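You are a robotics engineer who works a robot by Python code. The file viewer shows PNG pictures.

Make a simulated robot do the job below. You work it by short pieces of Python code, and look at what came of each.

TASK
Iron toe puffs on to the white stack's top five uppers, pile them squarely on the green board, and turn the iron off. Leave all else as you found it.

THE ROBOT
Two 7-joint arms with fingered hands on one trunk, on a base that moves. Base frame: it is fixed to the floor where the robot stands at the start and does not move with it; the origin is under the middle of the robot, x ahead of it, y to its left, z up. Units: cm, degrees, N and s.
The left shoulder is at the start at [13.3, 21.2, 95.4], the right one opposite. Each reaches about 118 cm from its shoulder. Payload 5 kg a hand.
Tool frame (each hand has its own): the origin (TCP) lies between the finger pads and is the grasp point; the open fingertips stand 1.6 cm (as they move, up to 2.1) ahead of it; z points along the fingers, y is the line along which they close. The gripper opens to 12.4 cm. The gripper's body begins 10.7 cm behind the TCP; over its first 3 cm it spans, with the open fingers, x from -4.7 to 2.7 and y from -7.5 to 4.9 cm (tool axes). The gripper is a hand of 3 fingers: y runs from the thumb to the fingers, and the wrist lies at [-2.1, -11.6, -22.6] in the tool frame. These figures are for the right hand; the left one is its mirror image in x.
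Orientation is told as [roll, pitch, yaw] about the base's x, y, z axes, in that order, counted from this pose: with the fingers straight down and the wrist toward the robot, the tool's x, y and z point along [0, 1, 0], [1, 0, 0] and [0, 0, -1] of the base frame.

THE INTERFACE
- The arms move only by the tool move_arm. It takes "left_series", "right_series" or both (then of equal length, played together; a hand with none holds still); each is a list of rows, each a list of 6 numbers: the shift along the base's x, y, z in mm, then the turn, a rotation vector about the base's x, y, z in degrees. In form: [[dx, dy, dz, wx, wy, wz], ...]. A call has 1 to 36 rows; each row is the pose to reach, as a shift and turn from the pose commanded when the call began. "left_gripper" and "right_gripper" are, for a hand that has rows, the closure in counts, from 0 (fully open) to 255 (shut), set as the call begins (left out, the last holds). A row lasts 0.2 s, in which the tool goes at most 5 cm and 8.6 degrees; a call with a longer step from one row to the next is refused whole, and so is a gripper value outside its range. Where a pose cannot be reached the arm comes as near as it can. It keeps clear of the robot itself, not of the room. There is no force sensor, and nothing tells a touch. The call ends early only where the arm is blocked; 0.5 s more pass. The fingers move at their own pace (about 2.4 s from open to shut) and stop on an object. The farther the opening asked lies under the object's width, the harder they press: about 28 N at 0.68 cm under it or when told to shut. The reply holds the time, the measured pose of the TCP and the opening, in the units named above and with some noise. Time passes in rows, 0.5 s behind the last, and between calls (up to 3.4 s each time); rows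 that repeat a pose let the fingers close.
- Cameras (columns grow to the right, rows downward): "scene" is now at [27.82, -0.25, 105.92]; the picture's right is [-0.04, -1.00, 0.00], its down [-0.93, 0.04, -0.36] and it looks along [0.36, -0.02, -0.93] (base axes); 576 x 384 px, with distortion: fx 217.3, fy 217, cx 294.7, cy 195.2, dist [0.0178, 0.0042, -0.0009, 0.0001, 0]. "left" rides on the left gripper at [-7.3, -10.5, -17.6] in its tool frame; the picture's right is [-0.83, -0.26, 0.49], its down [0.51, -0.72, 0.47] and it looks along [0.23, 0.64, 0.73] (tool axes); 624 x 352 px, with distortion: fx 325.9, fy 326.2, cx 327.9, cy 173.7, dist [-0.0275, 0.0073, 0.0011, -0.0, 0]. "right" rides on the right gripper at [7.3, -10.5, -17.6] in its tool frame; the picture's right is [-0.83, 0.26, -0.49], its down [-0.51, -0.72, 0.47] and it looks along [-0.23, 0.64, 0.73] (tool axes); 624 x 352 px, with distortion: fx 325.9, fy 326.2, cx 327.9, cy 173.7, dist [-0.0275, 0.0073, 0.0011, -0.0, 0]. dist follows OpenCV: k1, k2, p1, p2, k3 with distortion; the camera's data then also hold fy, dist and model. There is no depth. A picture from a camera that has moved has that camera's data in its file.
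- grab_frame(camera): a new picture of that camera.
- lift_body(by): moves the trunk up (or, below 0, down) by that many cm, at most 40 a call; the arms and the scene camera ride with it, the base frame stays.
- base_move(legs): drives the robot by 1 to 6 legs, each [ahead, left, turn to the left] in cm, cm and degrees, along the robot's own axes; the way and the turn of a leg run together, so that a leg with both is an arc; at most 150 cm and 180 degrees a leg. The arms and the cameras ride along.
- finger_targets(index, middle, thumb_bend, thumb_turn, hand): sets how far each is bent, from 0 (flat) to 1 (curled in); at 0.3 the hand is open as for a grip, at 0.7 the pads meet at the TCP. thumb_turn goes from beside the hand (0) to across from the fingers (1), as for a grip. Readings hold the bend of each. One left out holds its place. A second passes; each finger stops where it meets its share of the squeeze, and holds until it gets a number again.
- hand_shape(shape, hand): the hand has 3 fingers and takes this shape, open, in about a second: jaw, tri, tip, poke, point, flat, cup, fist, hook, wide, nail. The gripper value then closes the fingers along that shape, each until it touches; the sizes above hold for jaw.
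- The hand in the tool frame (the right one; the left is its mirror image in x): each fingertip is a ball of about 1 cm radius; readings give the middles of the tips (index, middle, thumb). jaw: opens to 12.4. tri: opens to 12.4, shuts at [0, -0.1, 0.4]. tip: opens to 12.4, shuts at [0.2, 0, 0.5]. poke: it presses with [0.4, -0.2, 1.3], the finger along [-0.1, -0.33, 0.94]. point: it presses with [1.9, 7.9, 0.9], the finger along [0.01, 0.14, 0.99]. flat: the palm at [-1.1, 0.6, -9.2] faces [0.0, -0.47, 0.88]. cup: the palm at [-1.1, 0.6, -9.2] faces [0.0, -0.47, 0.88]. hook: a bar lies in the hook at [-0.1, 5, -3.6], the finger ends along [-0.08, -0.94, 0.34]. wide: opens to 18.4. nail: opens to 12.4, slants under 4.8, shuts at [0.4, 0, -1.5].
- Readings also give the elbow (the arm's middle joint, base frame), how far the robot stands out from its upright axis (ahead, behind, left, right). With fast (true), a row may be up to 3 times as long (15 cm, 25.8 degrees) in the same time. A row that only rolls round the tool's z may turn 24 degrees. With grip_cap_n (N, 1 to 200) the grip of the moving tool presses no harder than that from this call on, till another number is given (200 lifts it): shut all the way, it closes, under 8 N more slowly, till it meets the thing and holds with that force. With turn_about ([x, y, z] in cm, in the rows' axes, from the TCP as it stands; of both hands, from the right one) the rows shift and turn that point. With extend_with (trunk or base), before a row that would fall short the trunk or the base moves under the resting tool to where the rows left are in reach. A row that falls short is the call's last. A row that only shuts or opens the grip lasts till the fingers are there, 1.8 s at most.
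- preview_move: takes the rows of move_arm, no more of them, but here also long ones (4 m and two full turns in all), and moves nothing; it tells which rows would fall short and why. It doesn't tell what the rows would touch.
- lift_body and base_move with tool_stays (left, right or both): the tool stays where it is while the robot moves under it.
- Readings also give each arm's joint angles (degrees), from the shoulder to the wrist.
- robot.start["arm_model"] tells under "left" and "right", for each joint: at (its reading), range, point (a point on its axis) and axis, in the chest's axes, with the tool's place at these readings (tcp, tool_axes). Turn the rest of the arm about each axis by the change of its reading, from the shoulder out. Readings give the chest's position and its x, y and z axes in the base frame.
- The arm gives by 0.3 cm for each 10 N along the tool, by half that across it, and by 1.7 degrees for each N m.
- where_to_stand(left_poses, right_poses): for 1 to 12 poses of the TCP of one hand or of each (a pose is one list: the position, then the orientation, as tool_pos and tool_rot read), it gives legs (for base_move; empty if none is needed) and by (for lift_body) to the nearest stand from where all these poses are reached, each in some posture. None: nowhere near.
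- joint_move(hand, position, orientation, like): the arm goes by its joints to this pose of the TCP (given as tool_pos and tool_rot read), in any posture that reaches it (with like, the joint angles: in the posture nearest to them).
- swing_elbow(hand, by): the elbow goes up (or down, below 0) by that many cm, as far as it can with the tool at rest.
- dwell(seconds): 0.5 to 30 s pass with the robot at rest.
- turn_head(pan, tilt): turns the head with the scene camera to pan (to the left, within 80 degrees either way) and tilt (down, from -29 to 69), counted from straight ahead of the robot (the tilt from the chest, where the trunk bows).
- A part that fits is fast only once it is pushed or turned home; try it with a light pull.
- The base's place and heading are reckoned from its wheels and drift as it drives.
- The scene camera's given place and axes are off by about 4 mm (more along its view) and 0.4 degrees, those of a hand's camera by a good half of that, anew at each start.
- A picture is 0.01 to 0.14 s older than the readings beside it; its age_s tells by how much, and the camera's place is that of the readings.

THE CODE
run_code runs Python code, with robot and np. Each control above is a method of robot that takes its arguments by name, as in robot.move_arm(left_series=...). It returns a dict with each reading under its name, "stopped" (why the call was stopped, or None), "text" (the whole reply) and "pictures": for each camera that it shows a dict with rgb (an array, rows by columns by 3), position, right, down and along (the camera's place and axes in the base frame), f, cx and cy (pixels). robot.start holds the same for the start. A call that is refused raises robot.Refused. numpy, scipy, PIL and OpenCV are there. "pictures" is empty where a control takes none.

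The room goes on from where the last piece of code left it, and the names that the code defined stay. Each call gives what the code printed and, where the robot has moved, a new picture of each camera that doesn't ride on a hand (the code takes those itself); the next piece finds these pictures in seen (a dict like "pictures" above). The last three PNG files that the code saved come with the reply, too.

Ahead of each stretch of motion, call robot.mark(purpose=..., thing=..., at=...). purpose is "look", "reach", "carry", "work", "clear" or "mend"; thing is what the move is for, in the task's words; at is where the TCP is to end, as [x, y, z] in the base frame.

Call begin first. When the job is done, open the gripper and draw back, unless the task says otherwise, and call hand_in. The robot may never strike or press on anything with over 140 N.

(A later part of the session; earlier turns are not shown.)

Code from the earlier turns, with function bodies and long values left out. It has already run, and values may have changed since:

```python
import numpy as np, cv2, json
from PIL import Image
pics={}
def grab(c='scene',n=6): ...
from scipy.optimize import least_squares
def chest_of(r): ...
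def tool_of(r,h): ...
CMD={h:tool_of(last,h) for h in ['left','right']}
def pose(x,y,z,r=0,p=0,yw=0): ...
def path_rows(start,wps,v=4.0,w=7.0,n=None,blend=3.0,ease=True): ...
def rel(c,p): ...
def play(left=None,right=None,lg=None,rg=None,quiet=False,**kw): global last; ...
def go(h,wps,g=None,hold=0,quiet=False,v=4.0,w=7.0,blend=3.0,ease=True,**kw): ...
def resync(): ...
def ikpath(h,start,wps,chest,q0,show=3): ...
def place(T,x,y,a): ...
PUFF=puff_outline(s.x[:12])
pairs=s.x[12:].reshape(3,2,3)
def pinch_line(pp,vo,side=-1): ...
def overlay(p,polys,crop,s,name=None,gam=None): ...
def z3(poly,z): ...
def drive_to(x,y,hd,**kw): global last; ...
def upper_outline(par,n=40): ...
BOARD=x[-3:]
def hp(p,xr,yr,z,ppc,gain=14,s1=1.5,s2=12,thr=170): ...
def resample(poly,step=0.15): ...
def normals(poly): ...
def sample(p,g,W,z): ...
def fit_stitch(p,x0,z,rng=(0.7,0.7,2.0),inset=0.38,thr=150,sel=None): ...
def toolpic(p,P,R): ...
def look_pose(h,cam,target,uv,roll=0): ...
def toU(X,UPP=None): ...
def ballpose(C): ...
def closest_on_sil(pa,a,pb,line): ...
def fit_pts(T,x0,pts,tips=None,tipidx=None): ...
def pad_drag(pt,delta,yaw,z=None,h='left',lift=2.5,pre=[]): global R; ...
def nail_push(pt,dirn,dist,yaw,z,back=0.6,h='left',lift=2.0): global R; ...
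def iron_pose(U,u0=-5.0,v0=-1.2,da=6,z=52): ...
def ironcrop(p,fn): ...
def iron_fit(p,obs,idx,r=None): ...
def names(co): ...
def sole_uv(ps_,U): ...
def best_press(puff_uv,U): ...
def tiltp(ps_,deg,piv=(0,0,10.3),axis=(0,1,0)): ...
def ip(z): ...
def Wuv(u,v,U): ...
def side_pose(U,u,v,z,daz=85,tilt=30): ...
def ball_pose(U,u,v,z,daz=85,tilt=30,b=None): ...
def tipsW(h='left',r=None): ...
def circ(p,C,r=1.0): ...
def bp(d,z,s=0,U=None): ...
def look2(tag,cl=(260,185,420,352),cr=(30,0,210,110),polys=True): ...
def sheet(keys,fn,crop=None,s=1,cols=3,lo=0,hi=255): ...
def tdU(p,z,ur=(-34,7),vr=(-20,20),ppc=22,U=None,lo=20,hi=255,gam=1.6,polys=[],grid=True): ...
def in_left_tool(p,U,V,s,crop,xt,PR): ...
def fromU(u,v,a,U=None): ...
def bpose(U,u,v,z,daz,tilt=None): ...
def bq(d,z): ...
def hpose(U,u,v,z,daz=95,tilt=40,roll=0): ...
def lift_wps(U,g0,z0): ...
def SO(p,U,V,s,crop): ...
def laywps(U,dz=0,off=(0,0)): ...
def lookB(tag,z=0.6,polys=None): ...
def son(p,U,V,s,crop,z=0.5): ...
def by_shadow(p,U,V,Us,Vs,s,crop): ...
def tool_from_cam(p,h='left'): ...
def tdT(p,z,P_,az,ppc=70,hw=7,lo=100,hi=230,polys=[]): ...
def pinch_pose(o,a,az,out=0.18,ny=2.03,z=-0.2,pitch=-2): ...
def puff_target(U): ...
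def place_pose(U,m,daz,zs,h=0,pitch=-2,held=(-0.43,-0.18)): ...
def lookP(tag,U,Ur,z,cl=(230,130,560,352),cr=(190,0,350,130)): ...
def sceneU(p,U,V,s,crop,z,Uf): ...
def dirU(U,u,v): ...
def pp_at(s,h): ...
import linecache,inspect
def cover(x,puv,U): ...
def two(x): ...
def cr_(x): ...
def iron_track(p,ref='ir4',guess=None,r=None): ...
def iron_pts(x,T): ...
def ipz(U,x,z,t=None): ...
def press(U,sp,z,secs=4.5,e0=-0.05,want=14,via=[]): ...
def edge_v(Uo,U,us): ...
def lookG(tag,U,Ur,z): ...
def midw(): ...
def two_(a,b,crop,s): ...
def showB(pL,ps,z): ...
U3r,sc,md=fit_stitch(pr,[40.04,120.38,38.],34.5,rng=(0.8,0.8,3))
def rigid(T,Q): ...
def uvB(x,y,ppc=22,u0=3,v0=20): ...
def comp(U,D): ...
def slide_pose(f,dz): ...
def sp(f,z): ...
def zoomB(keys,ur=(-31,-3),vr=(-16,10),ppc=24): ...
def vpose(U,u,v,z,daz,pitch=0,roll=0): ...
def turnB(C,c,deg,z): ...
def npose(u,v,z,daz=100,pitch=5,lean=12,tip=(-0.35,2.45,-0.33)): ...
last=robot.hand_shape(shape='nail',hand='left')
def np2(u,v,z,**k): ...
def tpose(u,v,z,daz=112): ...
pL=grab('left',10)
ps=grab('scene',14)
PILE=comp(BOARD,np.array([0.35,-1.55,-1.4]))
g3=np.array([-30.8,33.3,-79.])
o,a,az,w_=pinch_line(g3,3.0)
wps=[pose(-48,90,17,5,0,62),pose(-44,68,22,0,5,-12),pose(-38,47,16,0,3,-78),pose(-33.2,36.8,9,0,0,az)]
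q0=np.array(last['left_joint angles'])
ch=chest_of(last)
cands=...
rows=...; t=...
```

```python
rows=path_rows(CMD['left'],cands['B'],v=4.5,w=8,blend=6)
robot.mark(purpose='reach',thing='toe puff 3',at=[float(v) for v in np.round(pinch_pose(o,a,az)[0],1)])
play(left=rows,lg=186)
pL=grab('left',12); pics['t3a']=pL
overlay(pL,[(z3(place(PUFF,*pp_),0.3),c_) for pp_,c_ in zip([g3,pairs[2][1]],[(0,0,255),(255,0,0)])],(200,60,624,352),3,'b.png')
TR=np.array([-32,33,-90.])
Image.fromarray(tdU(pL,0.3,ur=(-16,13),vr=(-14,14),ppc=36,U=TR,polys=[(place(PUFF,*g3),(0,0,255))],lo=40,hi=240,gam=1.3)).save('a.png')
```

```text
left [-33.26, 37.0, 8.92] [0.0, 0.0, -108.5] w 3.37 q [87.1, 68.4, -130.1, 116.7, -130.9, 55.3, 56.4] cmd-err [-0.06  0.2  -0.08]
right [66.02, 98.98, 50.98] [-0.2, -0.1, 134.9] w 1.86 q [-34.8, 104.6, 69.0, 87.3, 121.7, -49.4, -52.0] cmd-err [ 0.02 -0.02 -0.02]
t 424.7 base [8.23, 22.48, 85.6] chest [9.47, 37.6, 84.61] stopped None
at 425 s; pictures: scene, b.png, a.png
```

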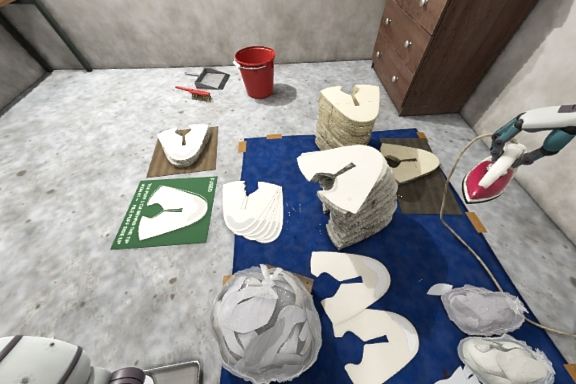

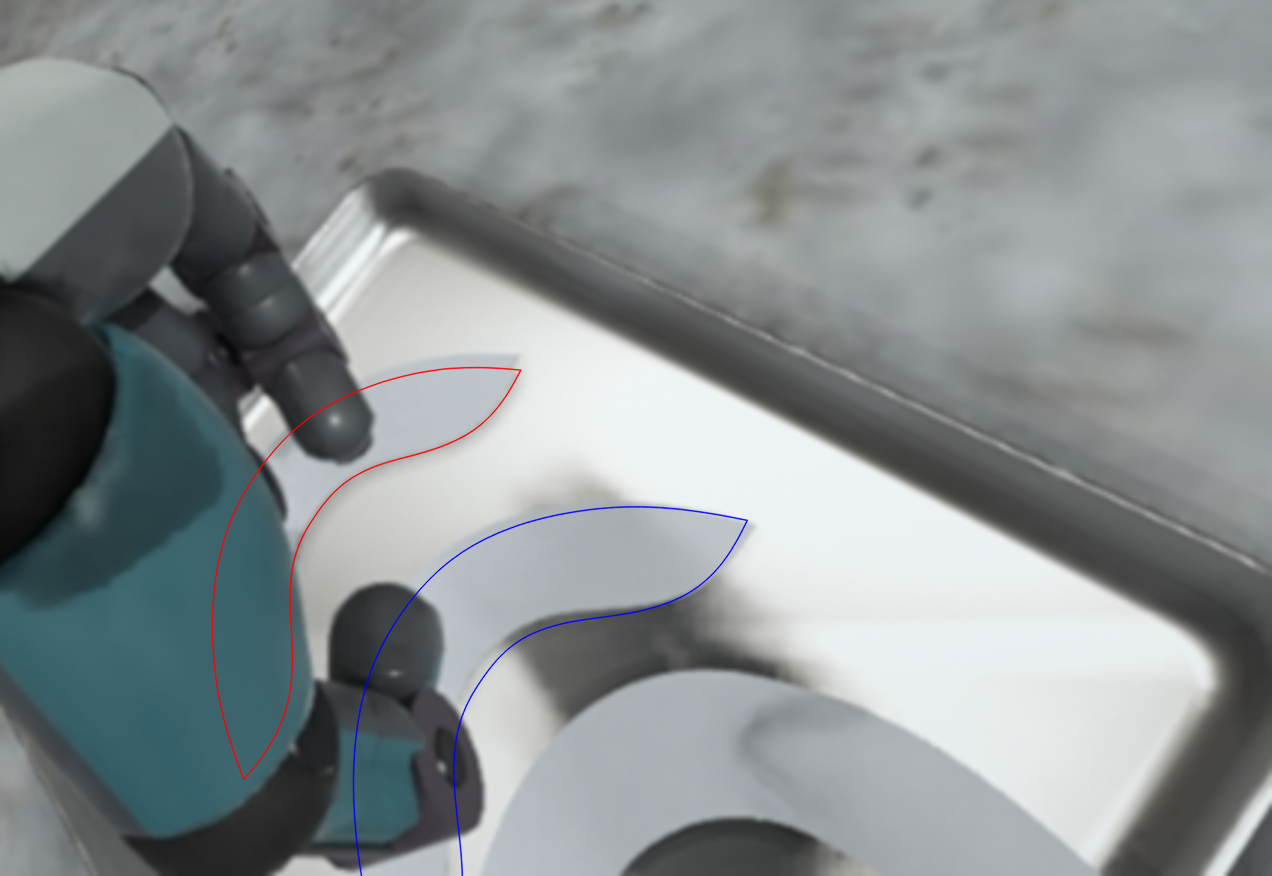

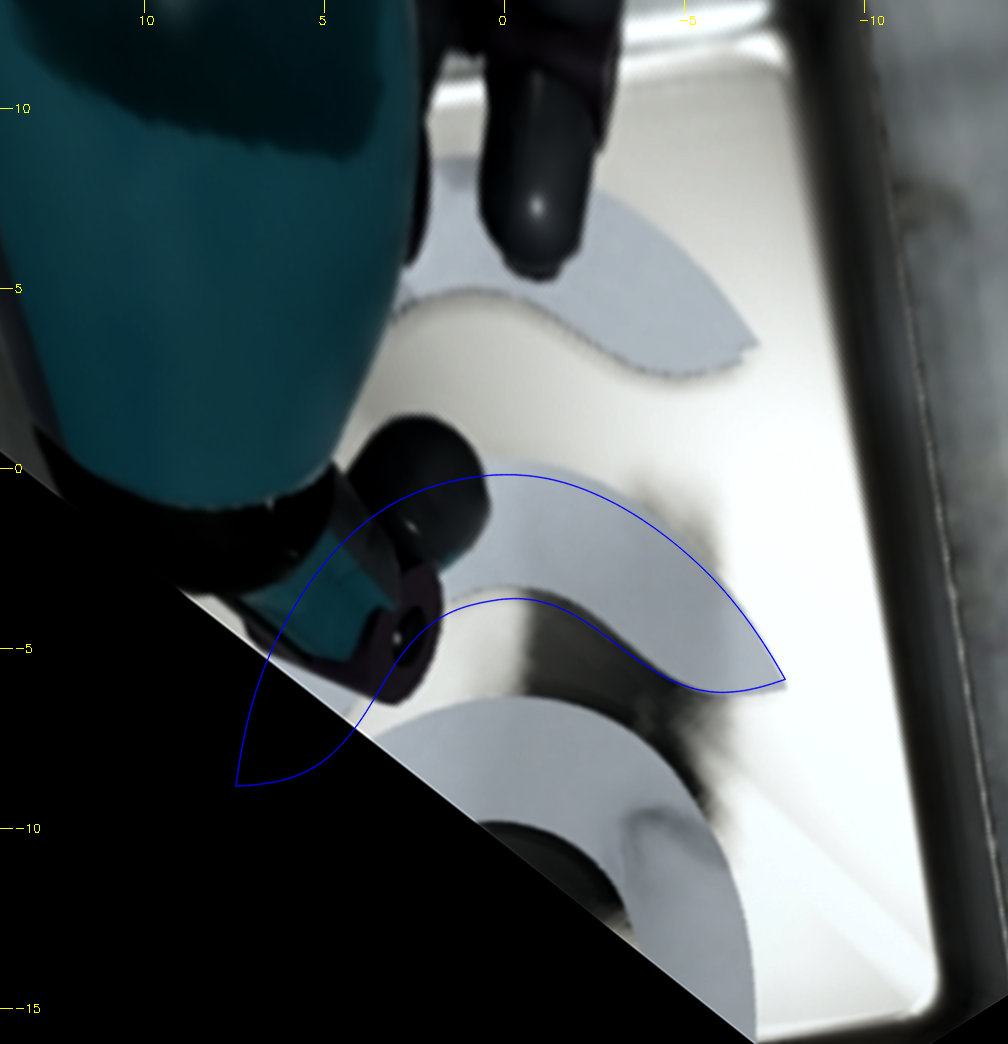

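```python
from scipy.spatial import cKDTree
PD=np.vstack([np.linspace(a_,b_,6,endpoint=False) for a_,b_ in zip(PUFF,np.roll(PUFF,-1,0))]); KT=cKDTree(PD)
def fit_puff(ptsW,x0,tips=[]):
    def f(x):
        q=np.array([toU(p,x)[:2] for p in ptsW]); r=list(KT.query(q)[0])
        for W_,sd in tips: r+=list(toU(W_,x)[:2]-[-7.17,7.77*sd])
        return r
    s=least_squares(f,x0); return s.x,np.round(s.fun,2)
def Wtr(x,y): return Wuv(13-y/36,14-x/36,TR)
p3,res=fit_puff([Wtr(*q) for q in [(510,587),(560,594),(620,630),(680,678),(730,694),(445,596),(352,710),(490,457),(560,468),(640,505),(720,585)]],g3,[(Wtr(788,688),-1)]); print(p3,res)
o,a,az,w_=pinch_line(p3,3.0); PP=pinch_pose(o,a,az); print(PP[0],az)
er=tool_of(last,'left')[0]-CMD['left'][0]
go('left',[(PP[0]+[0,0,1.5]-er*[1,1,0]*0.6,PP[1])],g=190,v=2.5,hold=1)
P_,R_=tool_of(last,'left'); pL=grab('left',8); pics['t3b']=pL
Image.fromarray(tdT(pL,0.3,P_,az,polys=[(place(PUFF,*p3),(255,0,0))],lo=40,hi=240)).save('a.png')
print(last['left_fingertips'],toU(o,np.r_[P_[:2],az]),toU(a,np.r_[P_[:2],az]))
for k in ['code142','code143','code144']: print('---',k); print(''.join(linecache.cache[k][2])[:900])
```

```text
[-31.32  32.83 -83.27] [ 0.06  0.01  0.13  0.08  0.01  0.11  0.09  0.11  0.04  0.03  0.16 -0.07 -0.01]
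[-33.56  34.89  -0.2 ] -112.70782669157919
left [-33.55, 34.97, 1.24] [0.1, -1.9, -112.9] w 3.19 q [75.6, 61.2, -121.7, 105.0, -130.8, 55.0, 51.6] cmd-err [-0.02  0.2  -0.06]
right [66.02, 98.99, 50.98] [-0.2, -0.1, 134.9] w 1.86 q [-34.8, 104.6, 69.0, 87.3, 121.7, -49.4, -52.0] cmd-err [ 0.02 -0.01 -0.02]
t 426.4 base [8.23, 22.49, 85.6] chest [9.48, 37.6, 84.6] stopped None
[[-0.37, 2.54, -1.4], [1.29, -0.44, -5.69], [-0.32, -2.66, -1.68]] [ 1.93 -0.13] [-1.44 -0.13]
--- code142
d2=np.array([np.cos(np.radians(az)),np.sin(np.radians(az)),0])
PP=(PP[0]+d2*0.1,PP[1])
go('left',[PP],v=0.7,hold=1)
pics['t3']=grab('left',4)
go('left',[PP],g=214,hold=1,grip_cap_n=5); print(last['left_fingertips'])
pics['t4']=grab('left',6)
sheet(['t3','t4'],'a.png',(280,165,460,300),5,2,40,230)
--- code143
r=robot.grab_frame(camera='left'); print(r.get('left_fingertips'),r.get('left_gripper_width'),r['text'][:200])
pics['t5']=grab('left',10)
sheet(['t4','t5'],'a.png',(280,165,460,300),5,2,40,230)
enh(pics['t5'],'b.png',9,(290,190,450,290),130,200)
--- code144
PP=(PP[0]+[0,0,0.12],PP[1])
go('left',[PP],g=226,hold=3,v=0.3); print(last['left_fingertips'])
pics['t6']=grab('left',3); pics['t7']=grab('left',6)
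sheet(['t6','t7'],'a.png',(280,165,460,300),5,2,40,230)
at 426 s; pictures: scene, a.png
```

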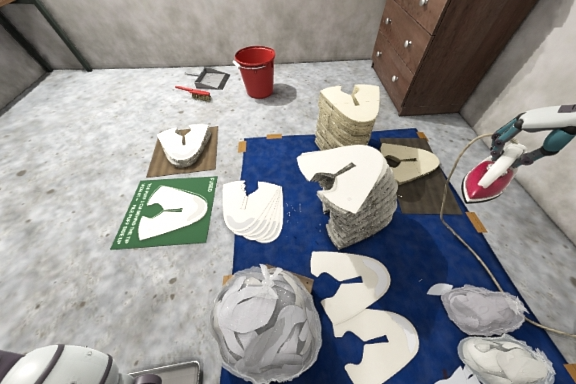

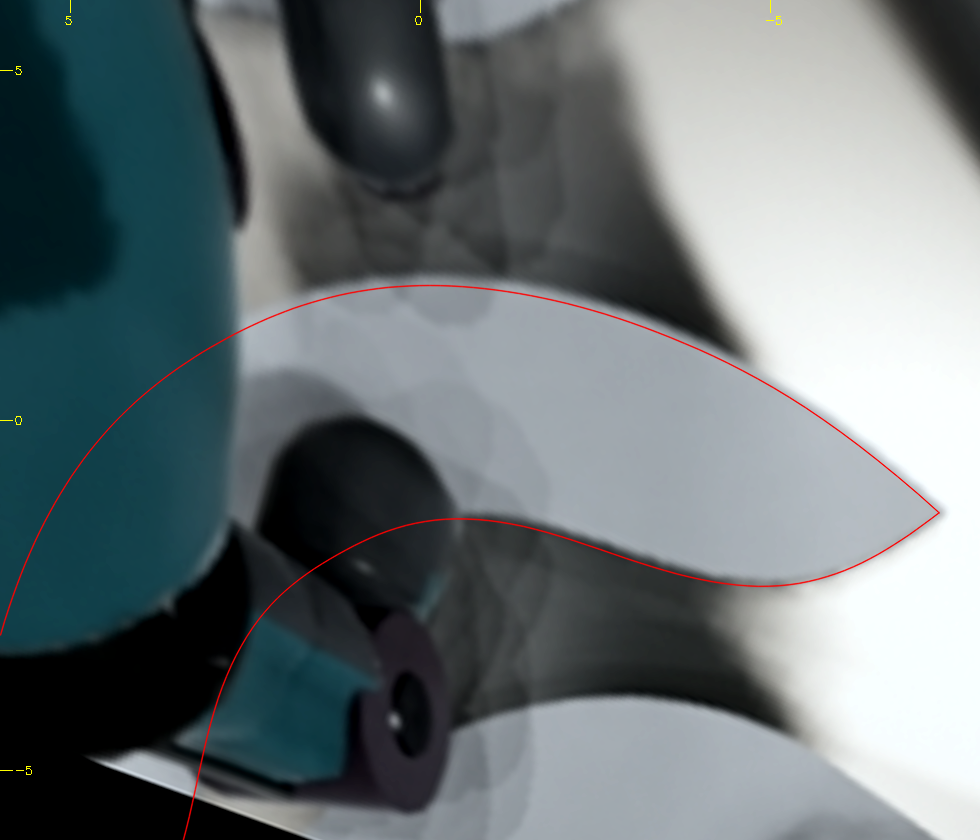

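```python
d2=np.array([np.cos(np.radians(az)),np.sin(np.radians(az)),0])
PP=(CMD['left'][0]+d2*0.36,PP[1]); PP[0][2]=-0.14
e_free=tool_of(last,'left')[0]-CMD['left'][0]
go('left',[(PP[0]+[0,0,0.7],PP[1]),PP],v=0.7,blend=0.2); print(last['left_fingertips'])
pics['t3c']=grab('left',4)
go('left',[PP],g=224,hold=3,grip_cap_n=5); print(last['left_fingertips'])
pics['t3d']=grab('left',6)
sheet(['t3c','t3d'],'a.png',(280,165,460,300),5,2,40,230)
```

```text
left [-33.66, 34.44, -0.15] [0.1, -1.9, -112.9] w 3.21 q [74.5, 59.8, -121.4, 102.7, -130.5, 54.0, 51.4] cmd-err [ 0.01  0.   -0.01]
right [66.03, 98.98, 50.97] [-0.2, -0.1, 134.9] w 1.86 q [-34.8, 104.6, 69.0, 87.3, 121.7, -49.4, -52.0] cmd-err [ 0.03 -0.02 -0.03]
t 427.4 base [8.23, 22.49, 85.6] chest [9.5, 37.6, 84.6] stopped None
[[-0.38, 2.44, -1.5], [1.29, -0.44, -5.69], [-0.23, -2.6, -1.69]]
left [-33.71, 34.52, -0.27] [0.2, -1.9, -112.7] w 1.54 q [74.5, 59.8, -121.4, 102.5, -130.4, 53.9, 51.3] cmd-err [-0.04  0.08 -0.13]
right [66.02, 98.98, 50.96] [-0.2, -0.1, 134.9] w 1.86 q [-34.8, 104.6, 69.0, 87.3, 121.7, -49.4, -52.0] cmd-err [ 0.02 -0.02 -0.04]
t 428.7 base [8.23, 22.49, 85.6] chest [9.49, 37.61, 84.6] stopped None
[[-0.64, 1.49, -1.58], [1.28, -0.54, -5.99], [-0.28, -1.91, -1.8]]
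at 429 s; pictures: scene, a.png
```

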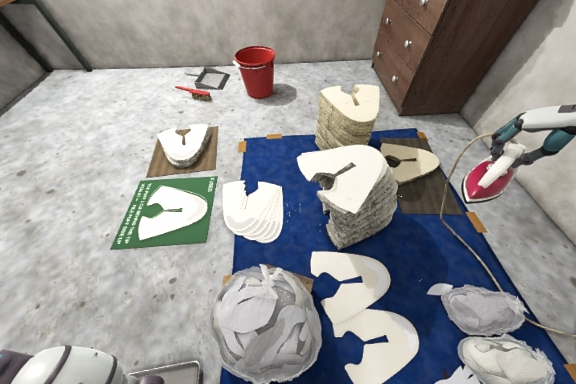

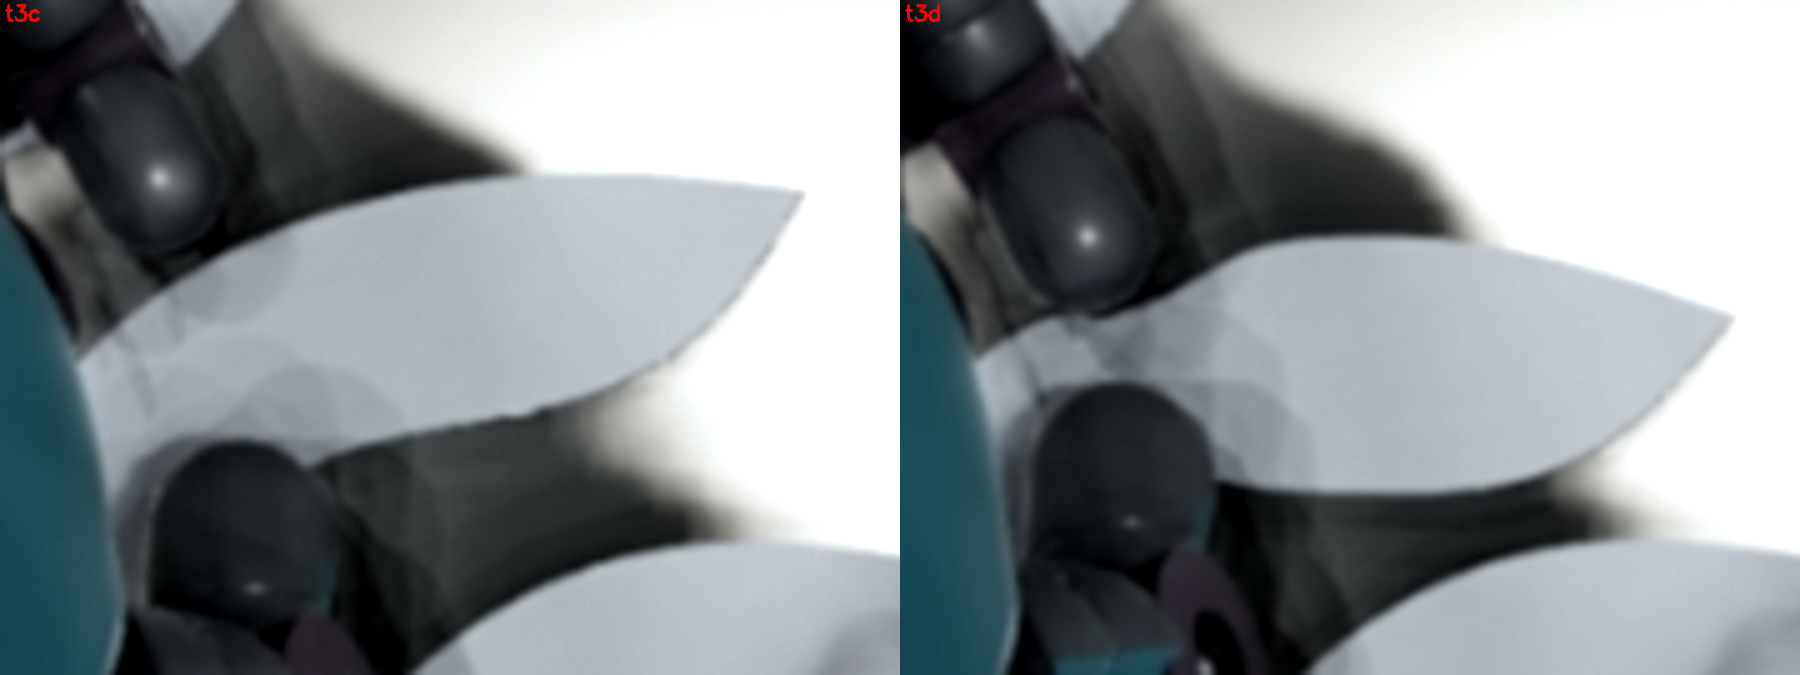

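```python
A3r=U3r.copy(); A3=A3r+[0.3,-0.25,0]; ZS3=34.5
m3=toU((o+a)/2,p3); daz3=az-p3[2]; print(m3,daz3)
robot.mark(purpose='carry',thing='toe puff 3',at=[float(v) for v in np.round(place_pose(A3,m3,daz3,ZS3,0)[0],1)])
go('left',[(PP[0]+[0,0,4.5],PP[1])],v=0.9); print(last['left_fingertips'])
pics['t3e']=grab('left',5)
sheet(['t8','t3e'],'a.png',(250,130,520,352),3.3,2,40,230)
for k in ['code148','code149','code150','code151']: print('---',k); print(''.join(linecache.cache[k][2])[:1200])
```

```text
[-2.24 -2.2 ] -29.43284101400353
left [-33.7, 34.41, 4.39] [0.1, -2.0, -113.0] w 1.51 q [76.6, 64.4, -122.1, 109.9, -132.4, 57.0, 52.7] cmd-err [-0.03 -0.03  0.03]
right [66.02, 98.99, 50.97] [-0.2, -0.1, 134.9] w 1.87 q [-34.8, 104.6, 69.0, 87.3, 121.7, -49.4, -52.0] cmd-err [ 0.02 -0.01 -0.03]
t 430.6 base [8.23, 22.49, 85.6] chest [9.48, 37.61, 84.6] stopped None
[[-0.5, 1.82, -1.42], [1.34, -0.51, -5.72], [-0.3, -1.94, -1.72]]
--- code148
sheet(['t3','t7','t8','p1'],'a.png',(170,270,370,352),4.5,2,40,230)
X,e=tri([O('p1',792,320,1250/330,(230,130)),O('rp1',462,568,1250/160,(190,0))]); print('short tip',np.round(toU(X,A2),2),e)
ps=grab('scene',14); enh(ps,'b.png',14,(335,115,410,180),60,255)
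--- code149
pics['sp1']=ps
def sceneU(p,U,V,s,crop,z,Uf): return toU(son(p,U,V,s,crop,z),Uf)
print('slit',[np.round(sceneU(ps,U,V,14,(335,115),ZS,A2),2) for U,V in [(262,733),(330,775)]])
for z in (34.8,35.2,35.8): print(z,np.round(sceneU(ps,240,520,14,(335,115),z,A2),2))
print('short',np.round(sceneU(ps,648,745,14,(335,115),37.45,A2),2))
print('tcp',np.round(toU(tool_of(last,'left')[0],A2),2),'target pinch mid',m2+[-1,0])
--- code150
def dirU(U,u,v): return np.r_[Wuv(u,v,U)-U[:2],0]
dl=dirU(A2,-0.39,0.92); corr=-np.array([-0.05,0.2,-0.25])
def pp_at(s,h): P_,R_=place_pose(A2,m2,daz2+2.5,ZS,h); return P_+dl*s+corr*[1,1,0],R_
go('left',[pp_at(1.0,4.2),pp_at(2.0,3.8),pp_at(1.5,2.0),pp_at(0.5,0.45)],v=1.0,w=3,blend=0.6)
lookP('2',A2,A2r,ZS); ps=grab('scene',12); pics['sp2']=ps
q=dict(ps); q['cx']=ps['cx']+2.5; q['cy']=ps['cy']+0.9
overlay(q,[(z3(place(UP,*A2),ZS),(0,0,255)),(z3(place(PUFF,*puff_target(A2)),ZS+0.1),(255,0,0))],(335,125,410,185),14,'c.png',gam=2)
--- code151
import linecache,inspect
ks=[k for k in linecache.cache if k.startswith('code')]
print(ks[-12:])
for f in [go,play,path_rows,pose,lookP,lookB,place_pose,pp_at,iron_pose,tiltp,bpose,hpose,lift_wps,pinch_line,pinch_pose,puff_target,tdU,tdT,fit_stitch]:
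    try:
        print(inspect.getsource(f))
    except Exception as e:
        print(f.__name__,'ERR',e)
at 431 s; pictures: scene, a.png
```

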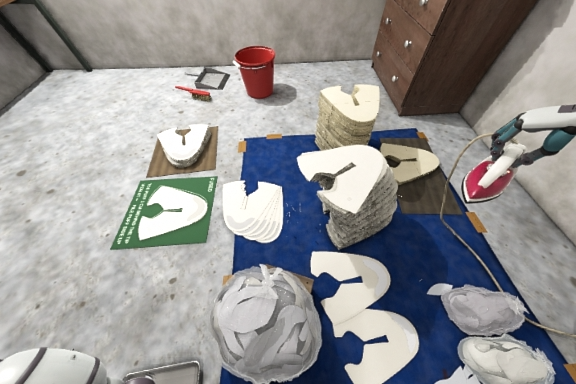

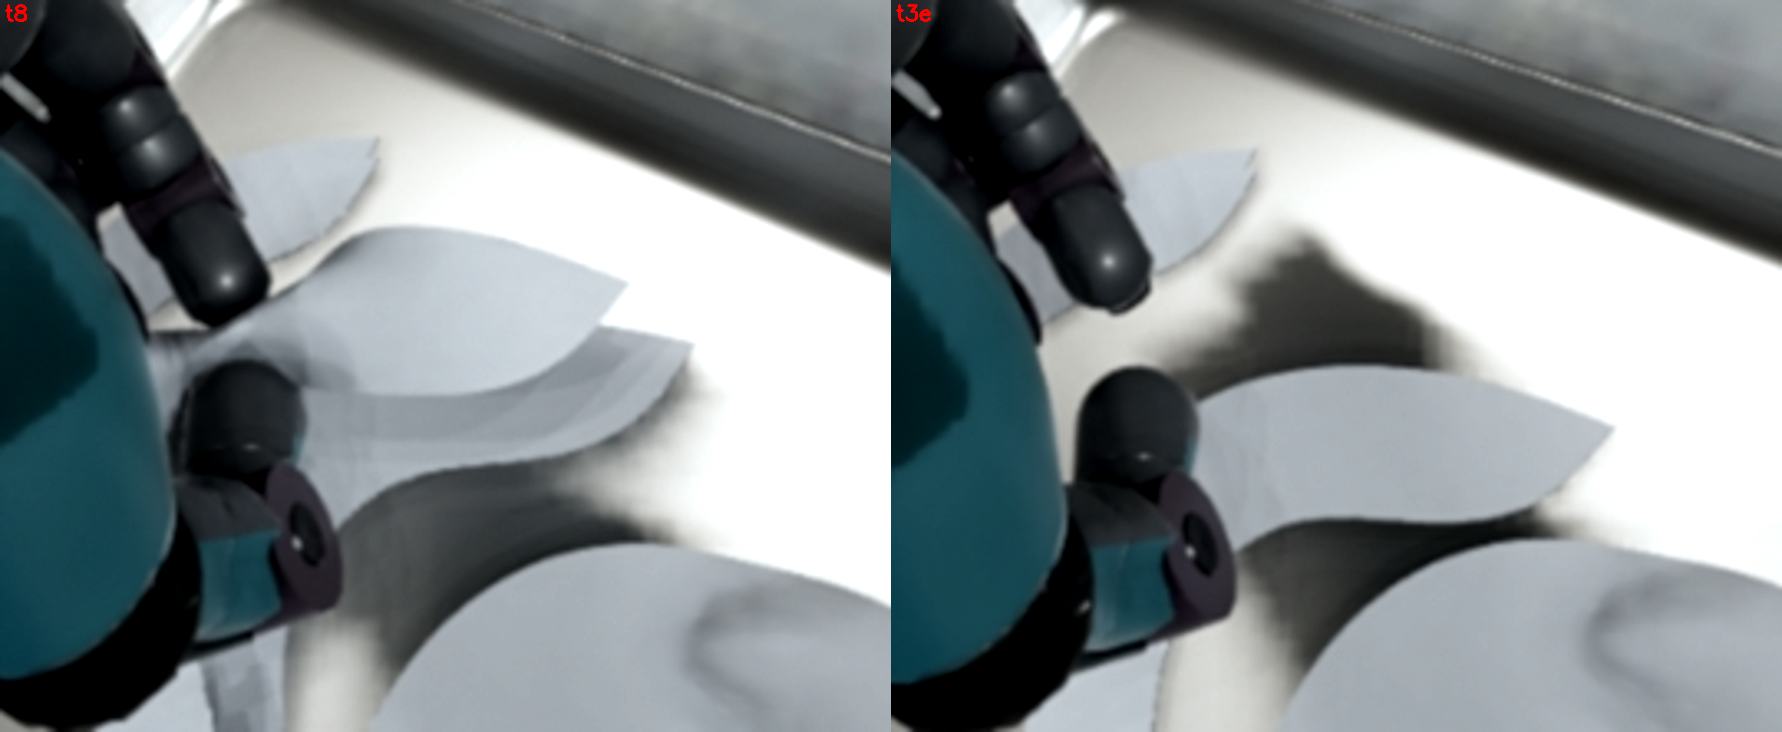

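```python
pL=pics['t3e']=grab('left',8); P_,R_=tool_of(last,'left'); HF=np.r_[P_[:2],az]
Image.fromarray(tdT(pL,0.25,P_,az,polys=[(place(PUFF,*p3),(255,0,0))],lo=40,hi=240)).save('a.png')
```

```text
at 431 s; pictures: a.png
```

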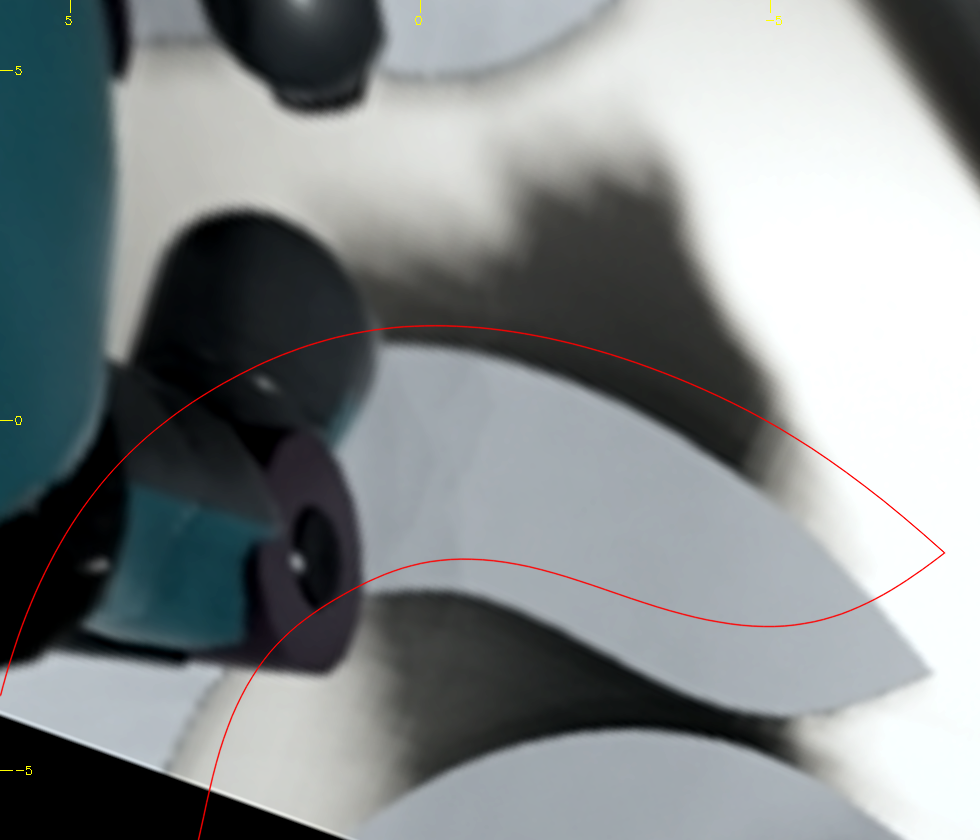

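```python
def Wt(x,y,F=None): return Wuv(6-y/70,6-x/70,HF if F is None else F)
p3,res=fit_puff([Wt(*q) for q in [(400,343),(500,356),(620,402),(740,472),(850,575),(380,592),(450,591),(550,622),(680,690),(790,719),(870,704),(220,678),(172,760)]],p3,[(Wt(934,673),-1)]); print(p3,res)
o,a,az,w_=pinch_line(p3,3.0); PP=pinch_pose(o,a,az,out=0.36,z=-0.14); print(PP[0],az)
robot.mark(purpose='mend',thing='toe puff 3 (pinch it again)',at=[float(v) for v in np.round(PP[0],1)])
rows=path_rows(CMD['left'],[(PP[0]+[0,0,1.6],PP[1])],v=1.2,w=4); rows+=path_rows(rows[-1],[PP],v=0.7)
play(left=rows,lg=190); print(last['left_fingertips'])
pics['t3c']=grab('left',4)
sheet(['t3c'],'a.png',(280,165,460,300),5,1,40,230)
```

```text
[-31.87  32.87 -94.29] [0.05 0.04 0.02 0.04 0.02 0.04 0.06 0.02 0.01 0.03 0.02 0.01 0.01 0.02 0.  ]
[-33.78  35.17  -0.14] -123.72315222645591
left [-33.79, 35.36, 0.06] [0.0, -2.1, -123.9] w 3.18 q [75.8, 57.7, -124.0, 103.4, -136.3, 59.5, 49.2] cmd-err [-0.01  0.19  0.2 ]
right [66.03, 98.98, 50.96] [-0.2, -0.1, 134.9] w 1.87 q [-34.8, 104.6, 69.0, 87.3, 121.7, -49.4, -52.0] cmd-err [ 0.03 -0.02 -0.04]
t 432.7 base [8.23, 22.49, 85.6] chest [9.5, 37.6, 84.62] stopped None
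[[-0.32, 2.57, -1.5], [1.34, -0.51, -5.72], [-0.31, -2.71, -1.71]]
at 433 s; pictures: scene, a.png
```

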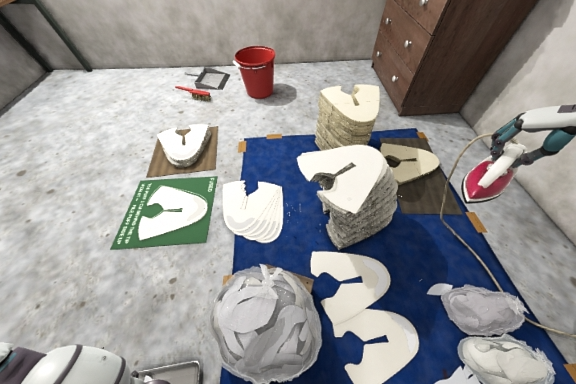

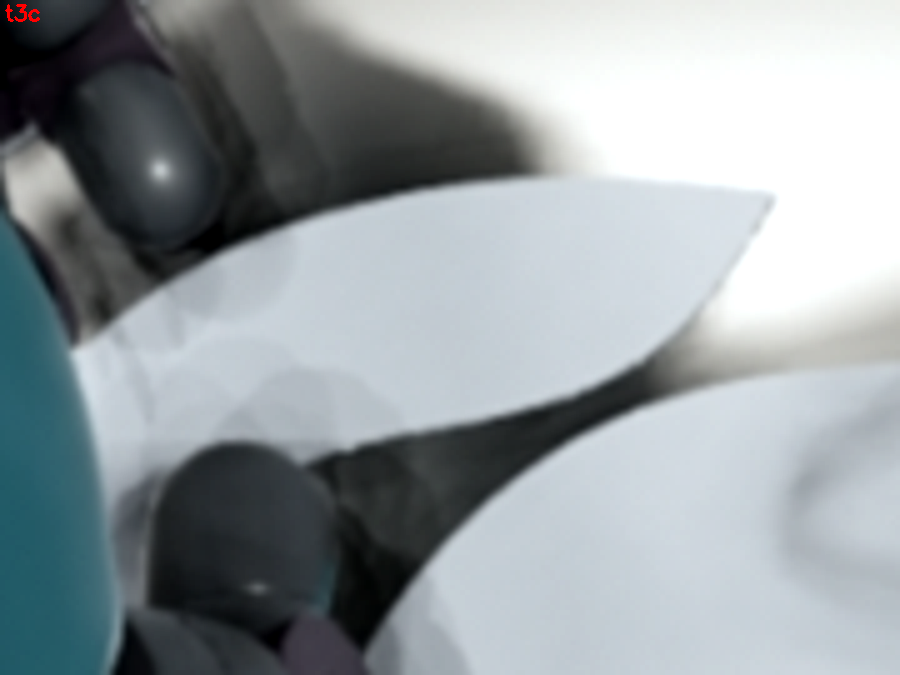

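```python
go('left',[PP],g=236,hold=4,grip_cap_n=5); print(last['left_fingertips'])
pics['t3d']=grab('left',6)
sheet(['t7','t3d'],'a.png',(280,165,460,300),5,2,40,230)
```

```text
left [-33.75, 35.28, -0.18] [0.0, -2.1, -123.9] w 1.62 q [75.8, 57.6, -124.0, 103.3, -136.2, 59.4, 49.1] cmd-err [ 0.03  0.11 -0.04]
right [66.02, 98.99, 50.97] [-0.2, -0.1, 134.9] w 1.87 q [-34.8, 104.6, 69.0, 87.3, 121.7, -49.4, -52.0] cmd-err [ 0.02 -0.01 -0.03]
t 434.2 base [8.23, 22.49, 85.6] chest [9.49, 37.6, 84.62] stopped None
[[-0.5, 1.62, -1.6], [1.29, -0.44, -6.82], [-0.29, -1.78, -1.83]]
at 434 s; pictures: scene, a.png
```

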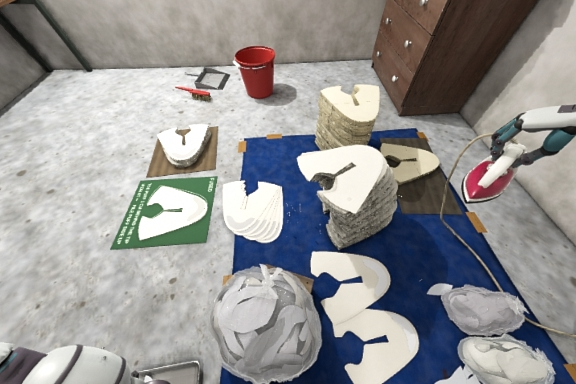

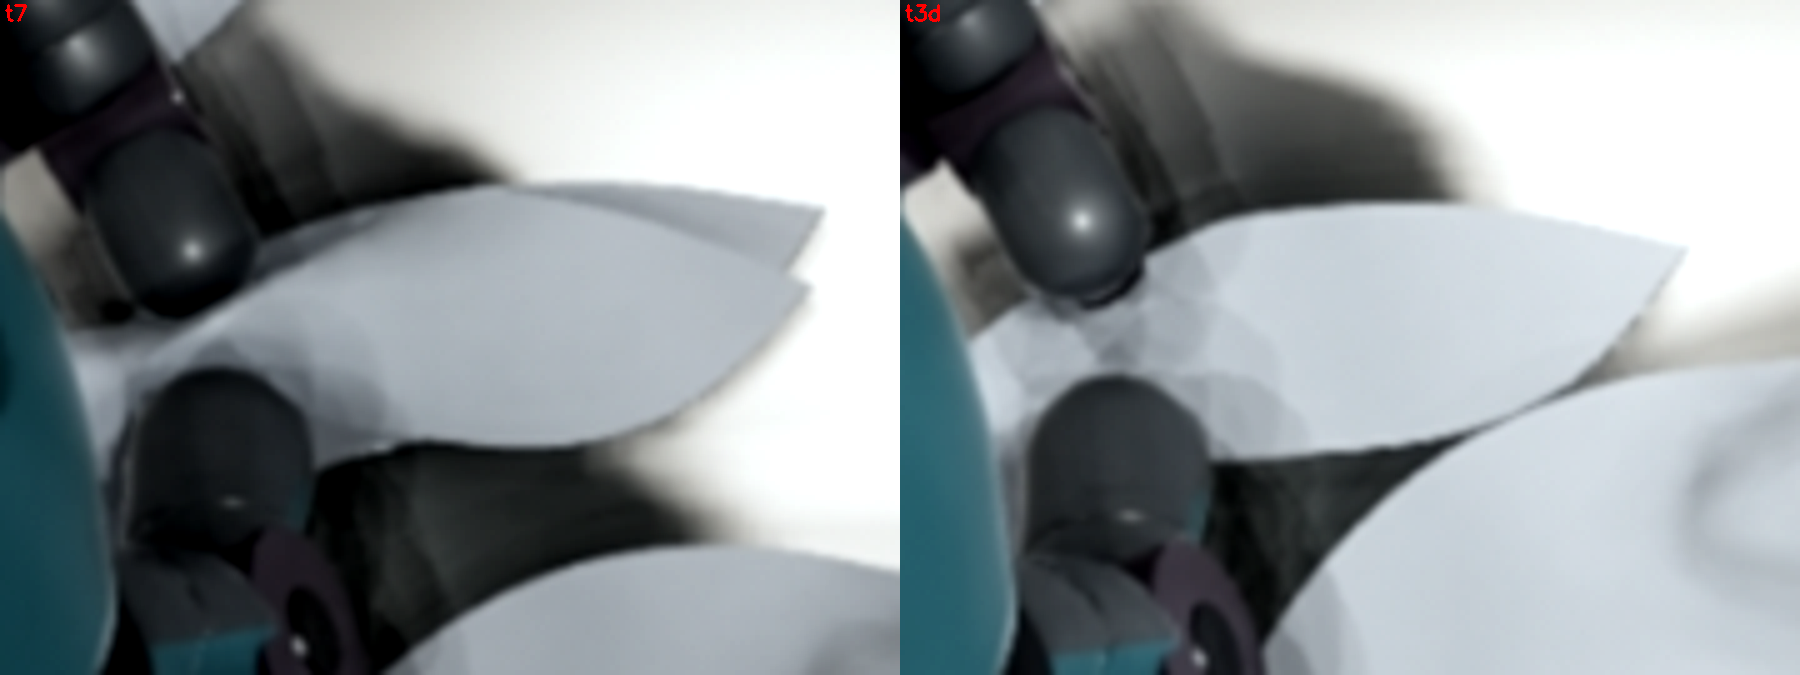

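```python
r=robot.grab_frame(camera='left'); print(r.get('left_fingertips'),r.get('left_gripper_width'))
pics['t3f']=grab('left',10)
sheet(['t3','t5','t6','t3c','t3d','t3f'],'a.png',(285,185,375,275),6.6,3,40,230)
```

```text
None None
at 434 s; pictures: a.png
```

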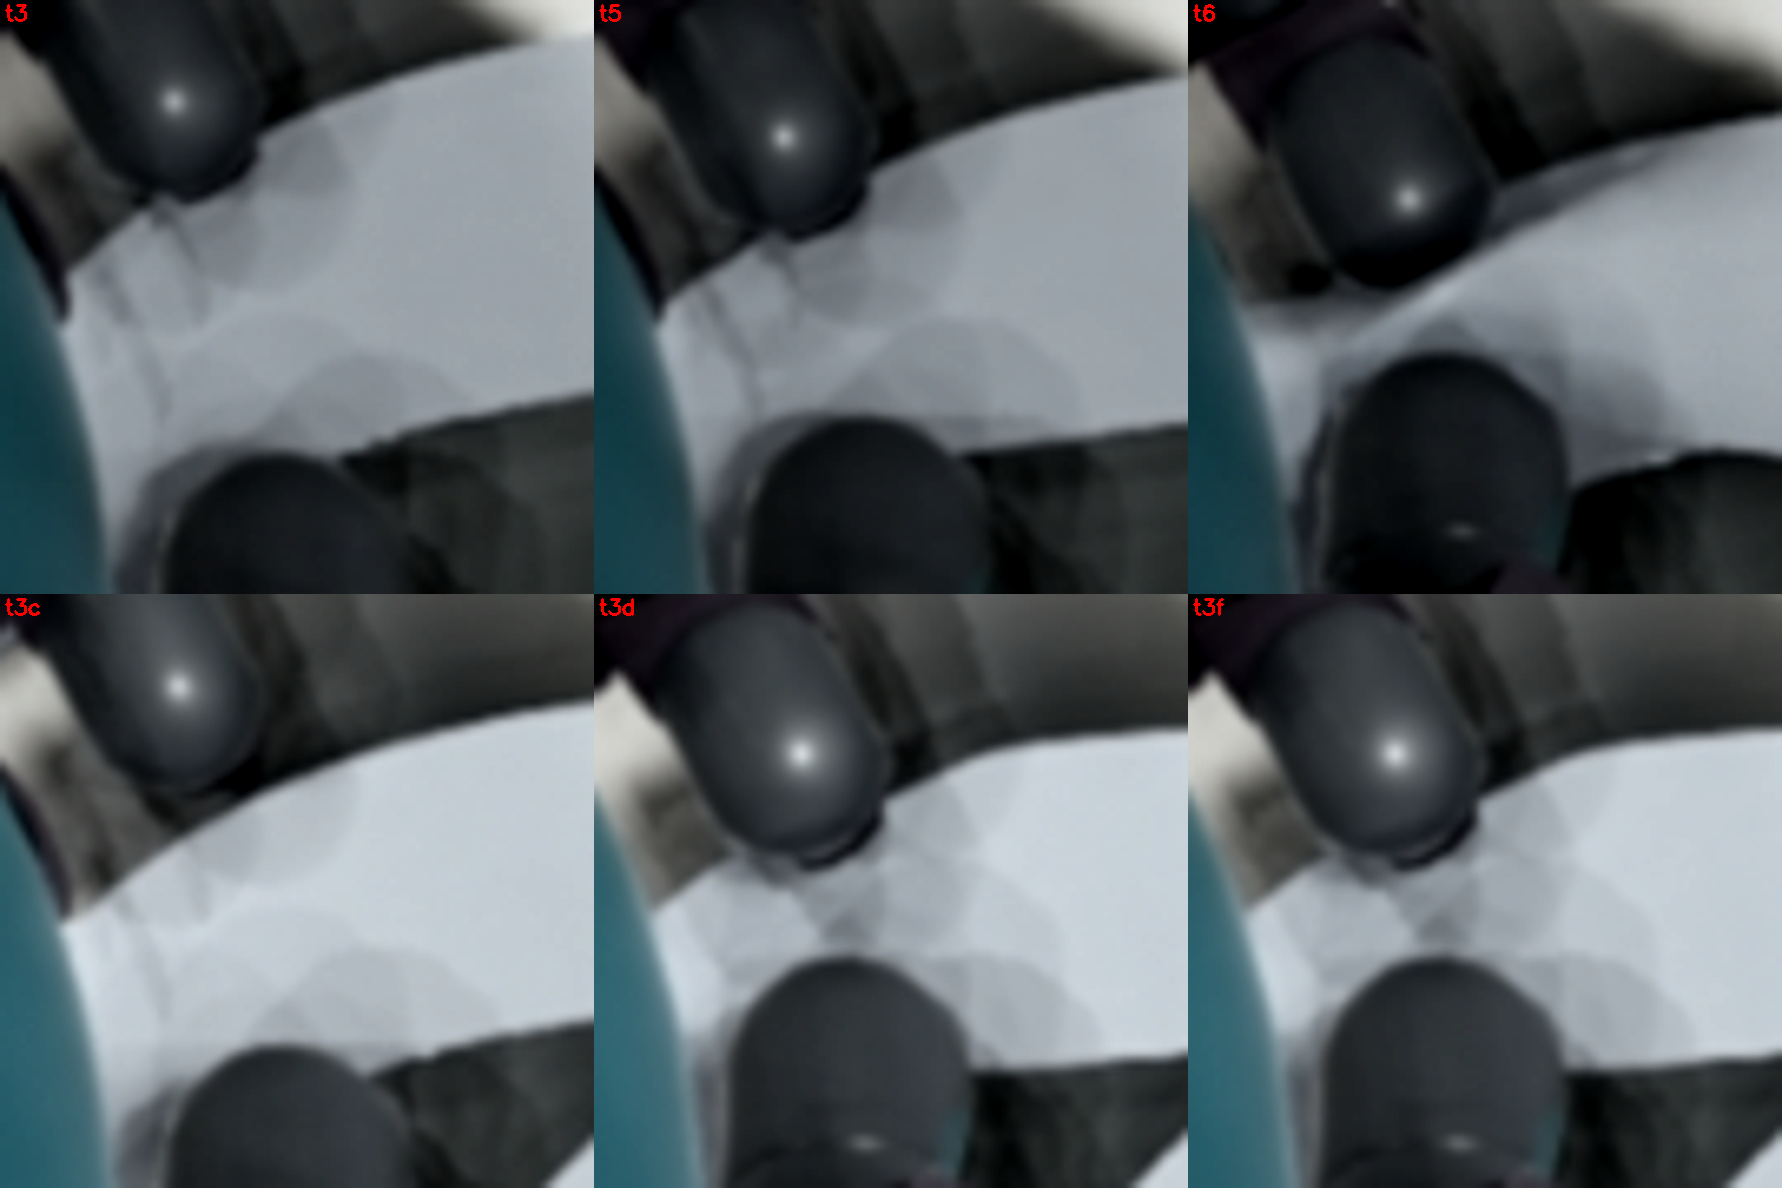

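```python
PP=(PP[0]+[0,0,0.15],PP[1])
go('left',[PP],g=238,hold=2,v=0.3); print(last['left_fingertips'])
pics['t3g']=grab('left',6)
sheet(['t7','t3g'],'a.png',(280,165,460,300),5,2,40,230)
```

```text
left [-33.84, 35.37, -0.23] [0.0, -2.1, -123.9] w 0.83 q [75.8, 57.8, -124.0, 103.5, -136.2, 59.5, 49.2] cmd-err [-0.06  0.2  -0.24]
right [66.02, 98.98, 50.97] [-0.2, -0.1, 134.9] w 1.87 q [-34.8, 104.6, 69.0, 87.3, 121.7, -49.4, -52.0] cmd-err [ 0.02 -0.02 -0.03]
t 435.3 base [8.23, 22.49, 85.6] chest [9.48, 37.6, 84.62] stopped None
[[-0.59, 1.38, -1.49], [1.32, -0.39, -5.88], [-0.32, -1.49, -1.68]]
at 435 s; pictures: scene, a.png
```

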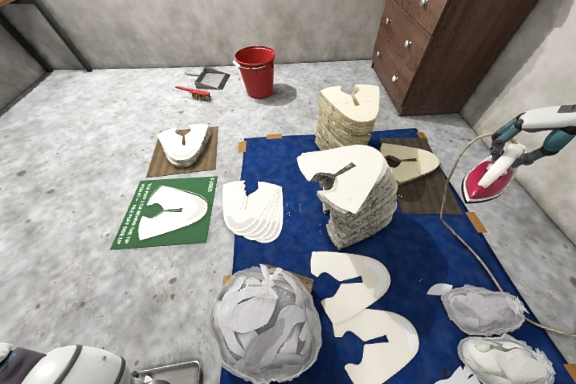

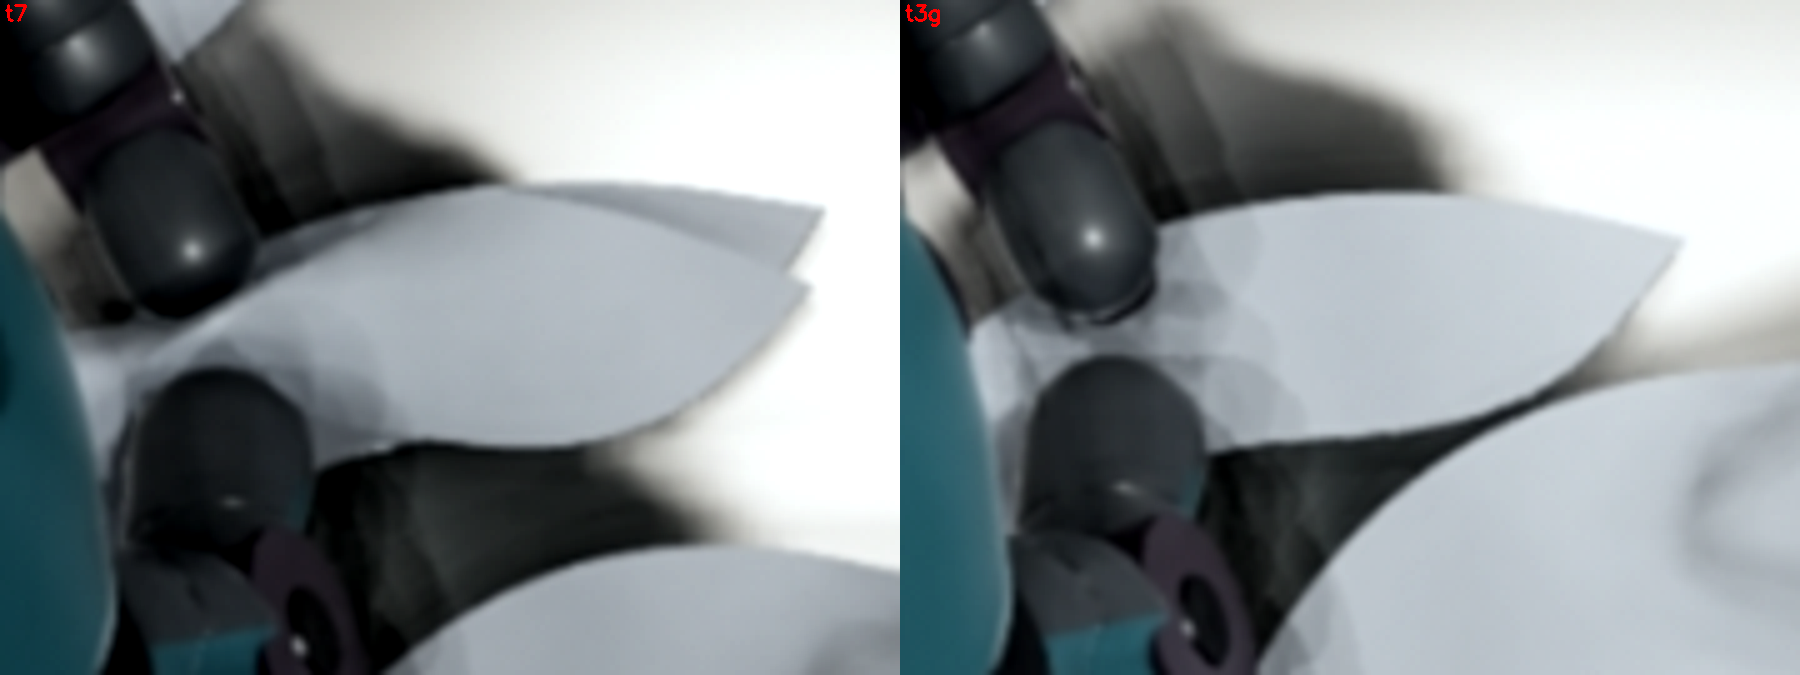

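```python
Pq=PP[0].copy(); Pq[2]=0.9
go('left',[(Pq,PP[1])],v=0.8,quiet=True)
go('left',[(Pq,PP[1])],g=186,hold=1); P_,R_=tool_of(last,'left'); HF=np.r_[P_[:2],az]
pL=pics['t3h']=grab('left',6); print(last['left_fingertips'])
Image.fromarray(tdT(pL,0.25,P_,az,polys=[(place(PUFF,*p3),(255,0,0))],lo=40,hi=240)).save('a.png')
```

```text
left [-33.78, 35.29, 0.72] [0.0, -2.1, -123.9] w 3.38 q [76.1, 58.7, -123.9, 104.9, -136.6, 60.2, 49.3] cmd-err [ 0.    0.12 -0.18]
right [66.02, 98.99, 50.97] [-0.2, -0.1, 134.9] w 1.87 q [-34.8, 104.6, 69.0, 87.3, 121.7, -49.4, -52.0] cmd-err [ 0.02 -0.01 -0.03]
t 437.3 base [8.23, 22.49, 85.6] chest [9.48, 37.6, 84.62] stopped None
[[-0.39, 2.77, -1.56], [1.29, -0.49, -5.76], [-0.31, -2.68, -1.66]]
at 437 s; pictures: scene, a.png
```

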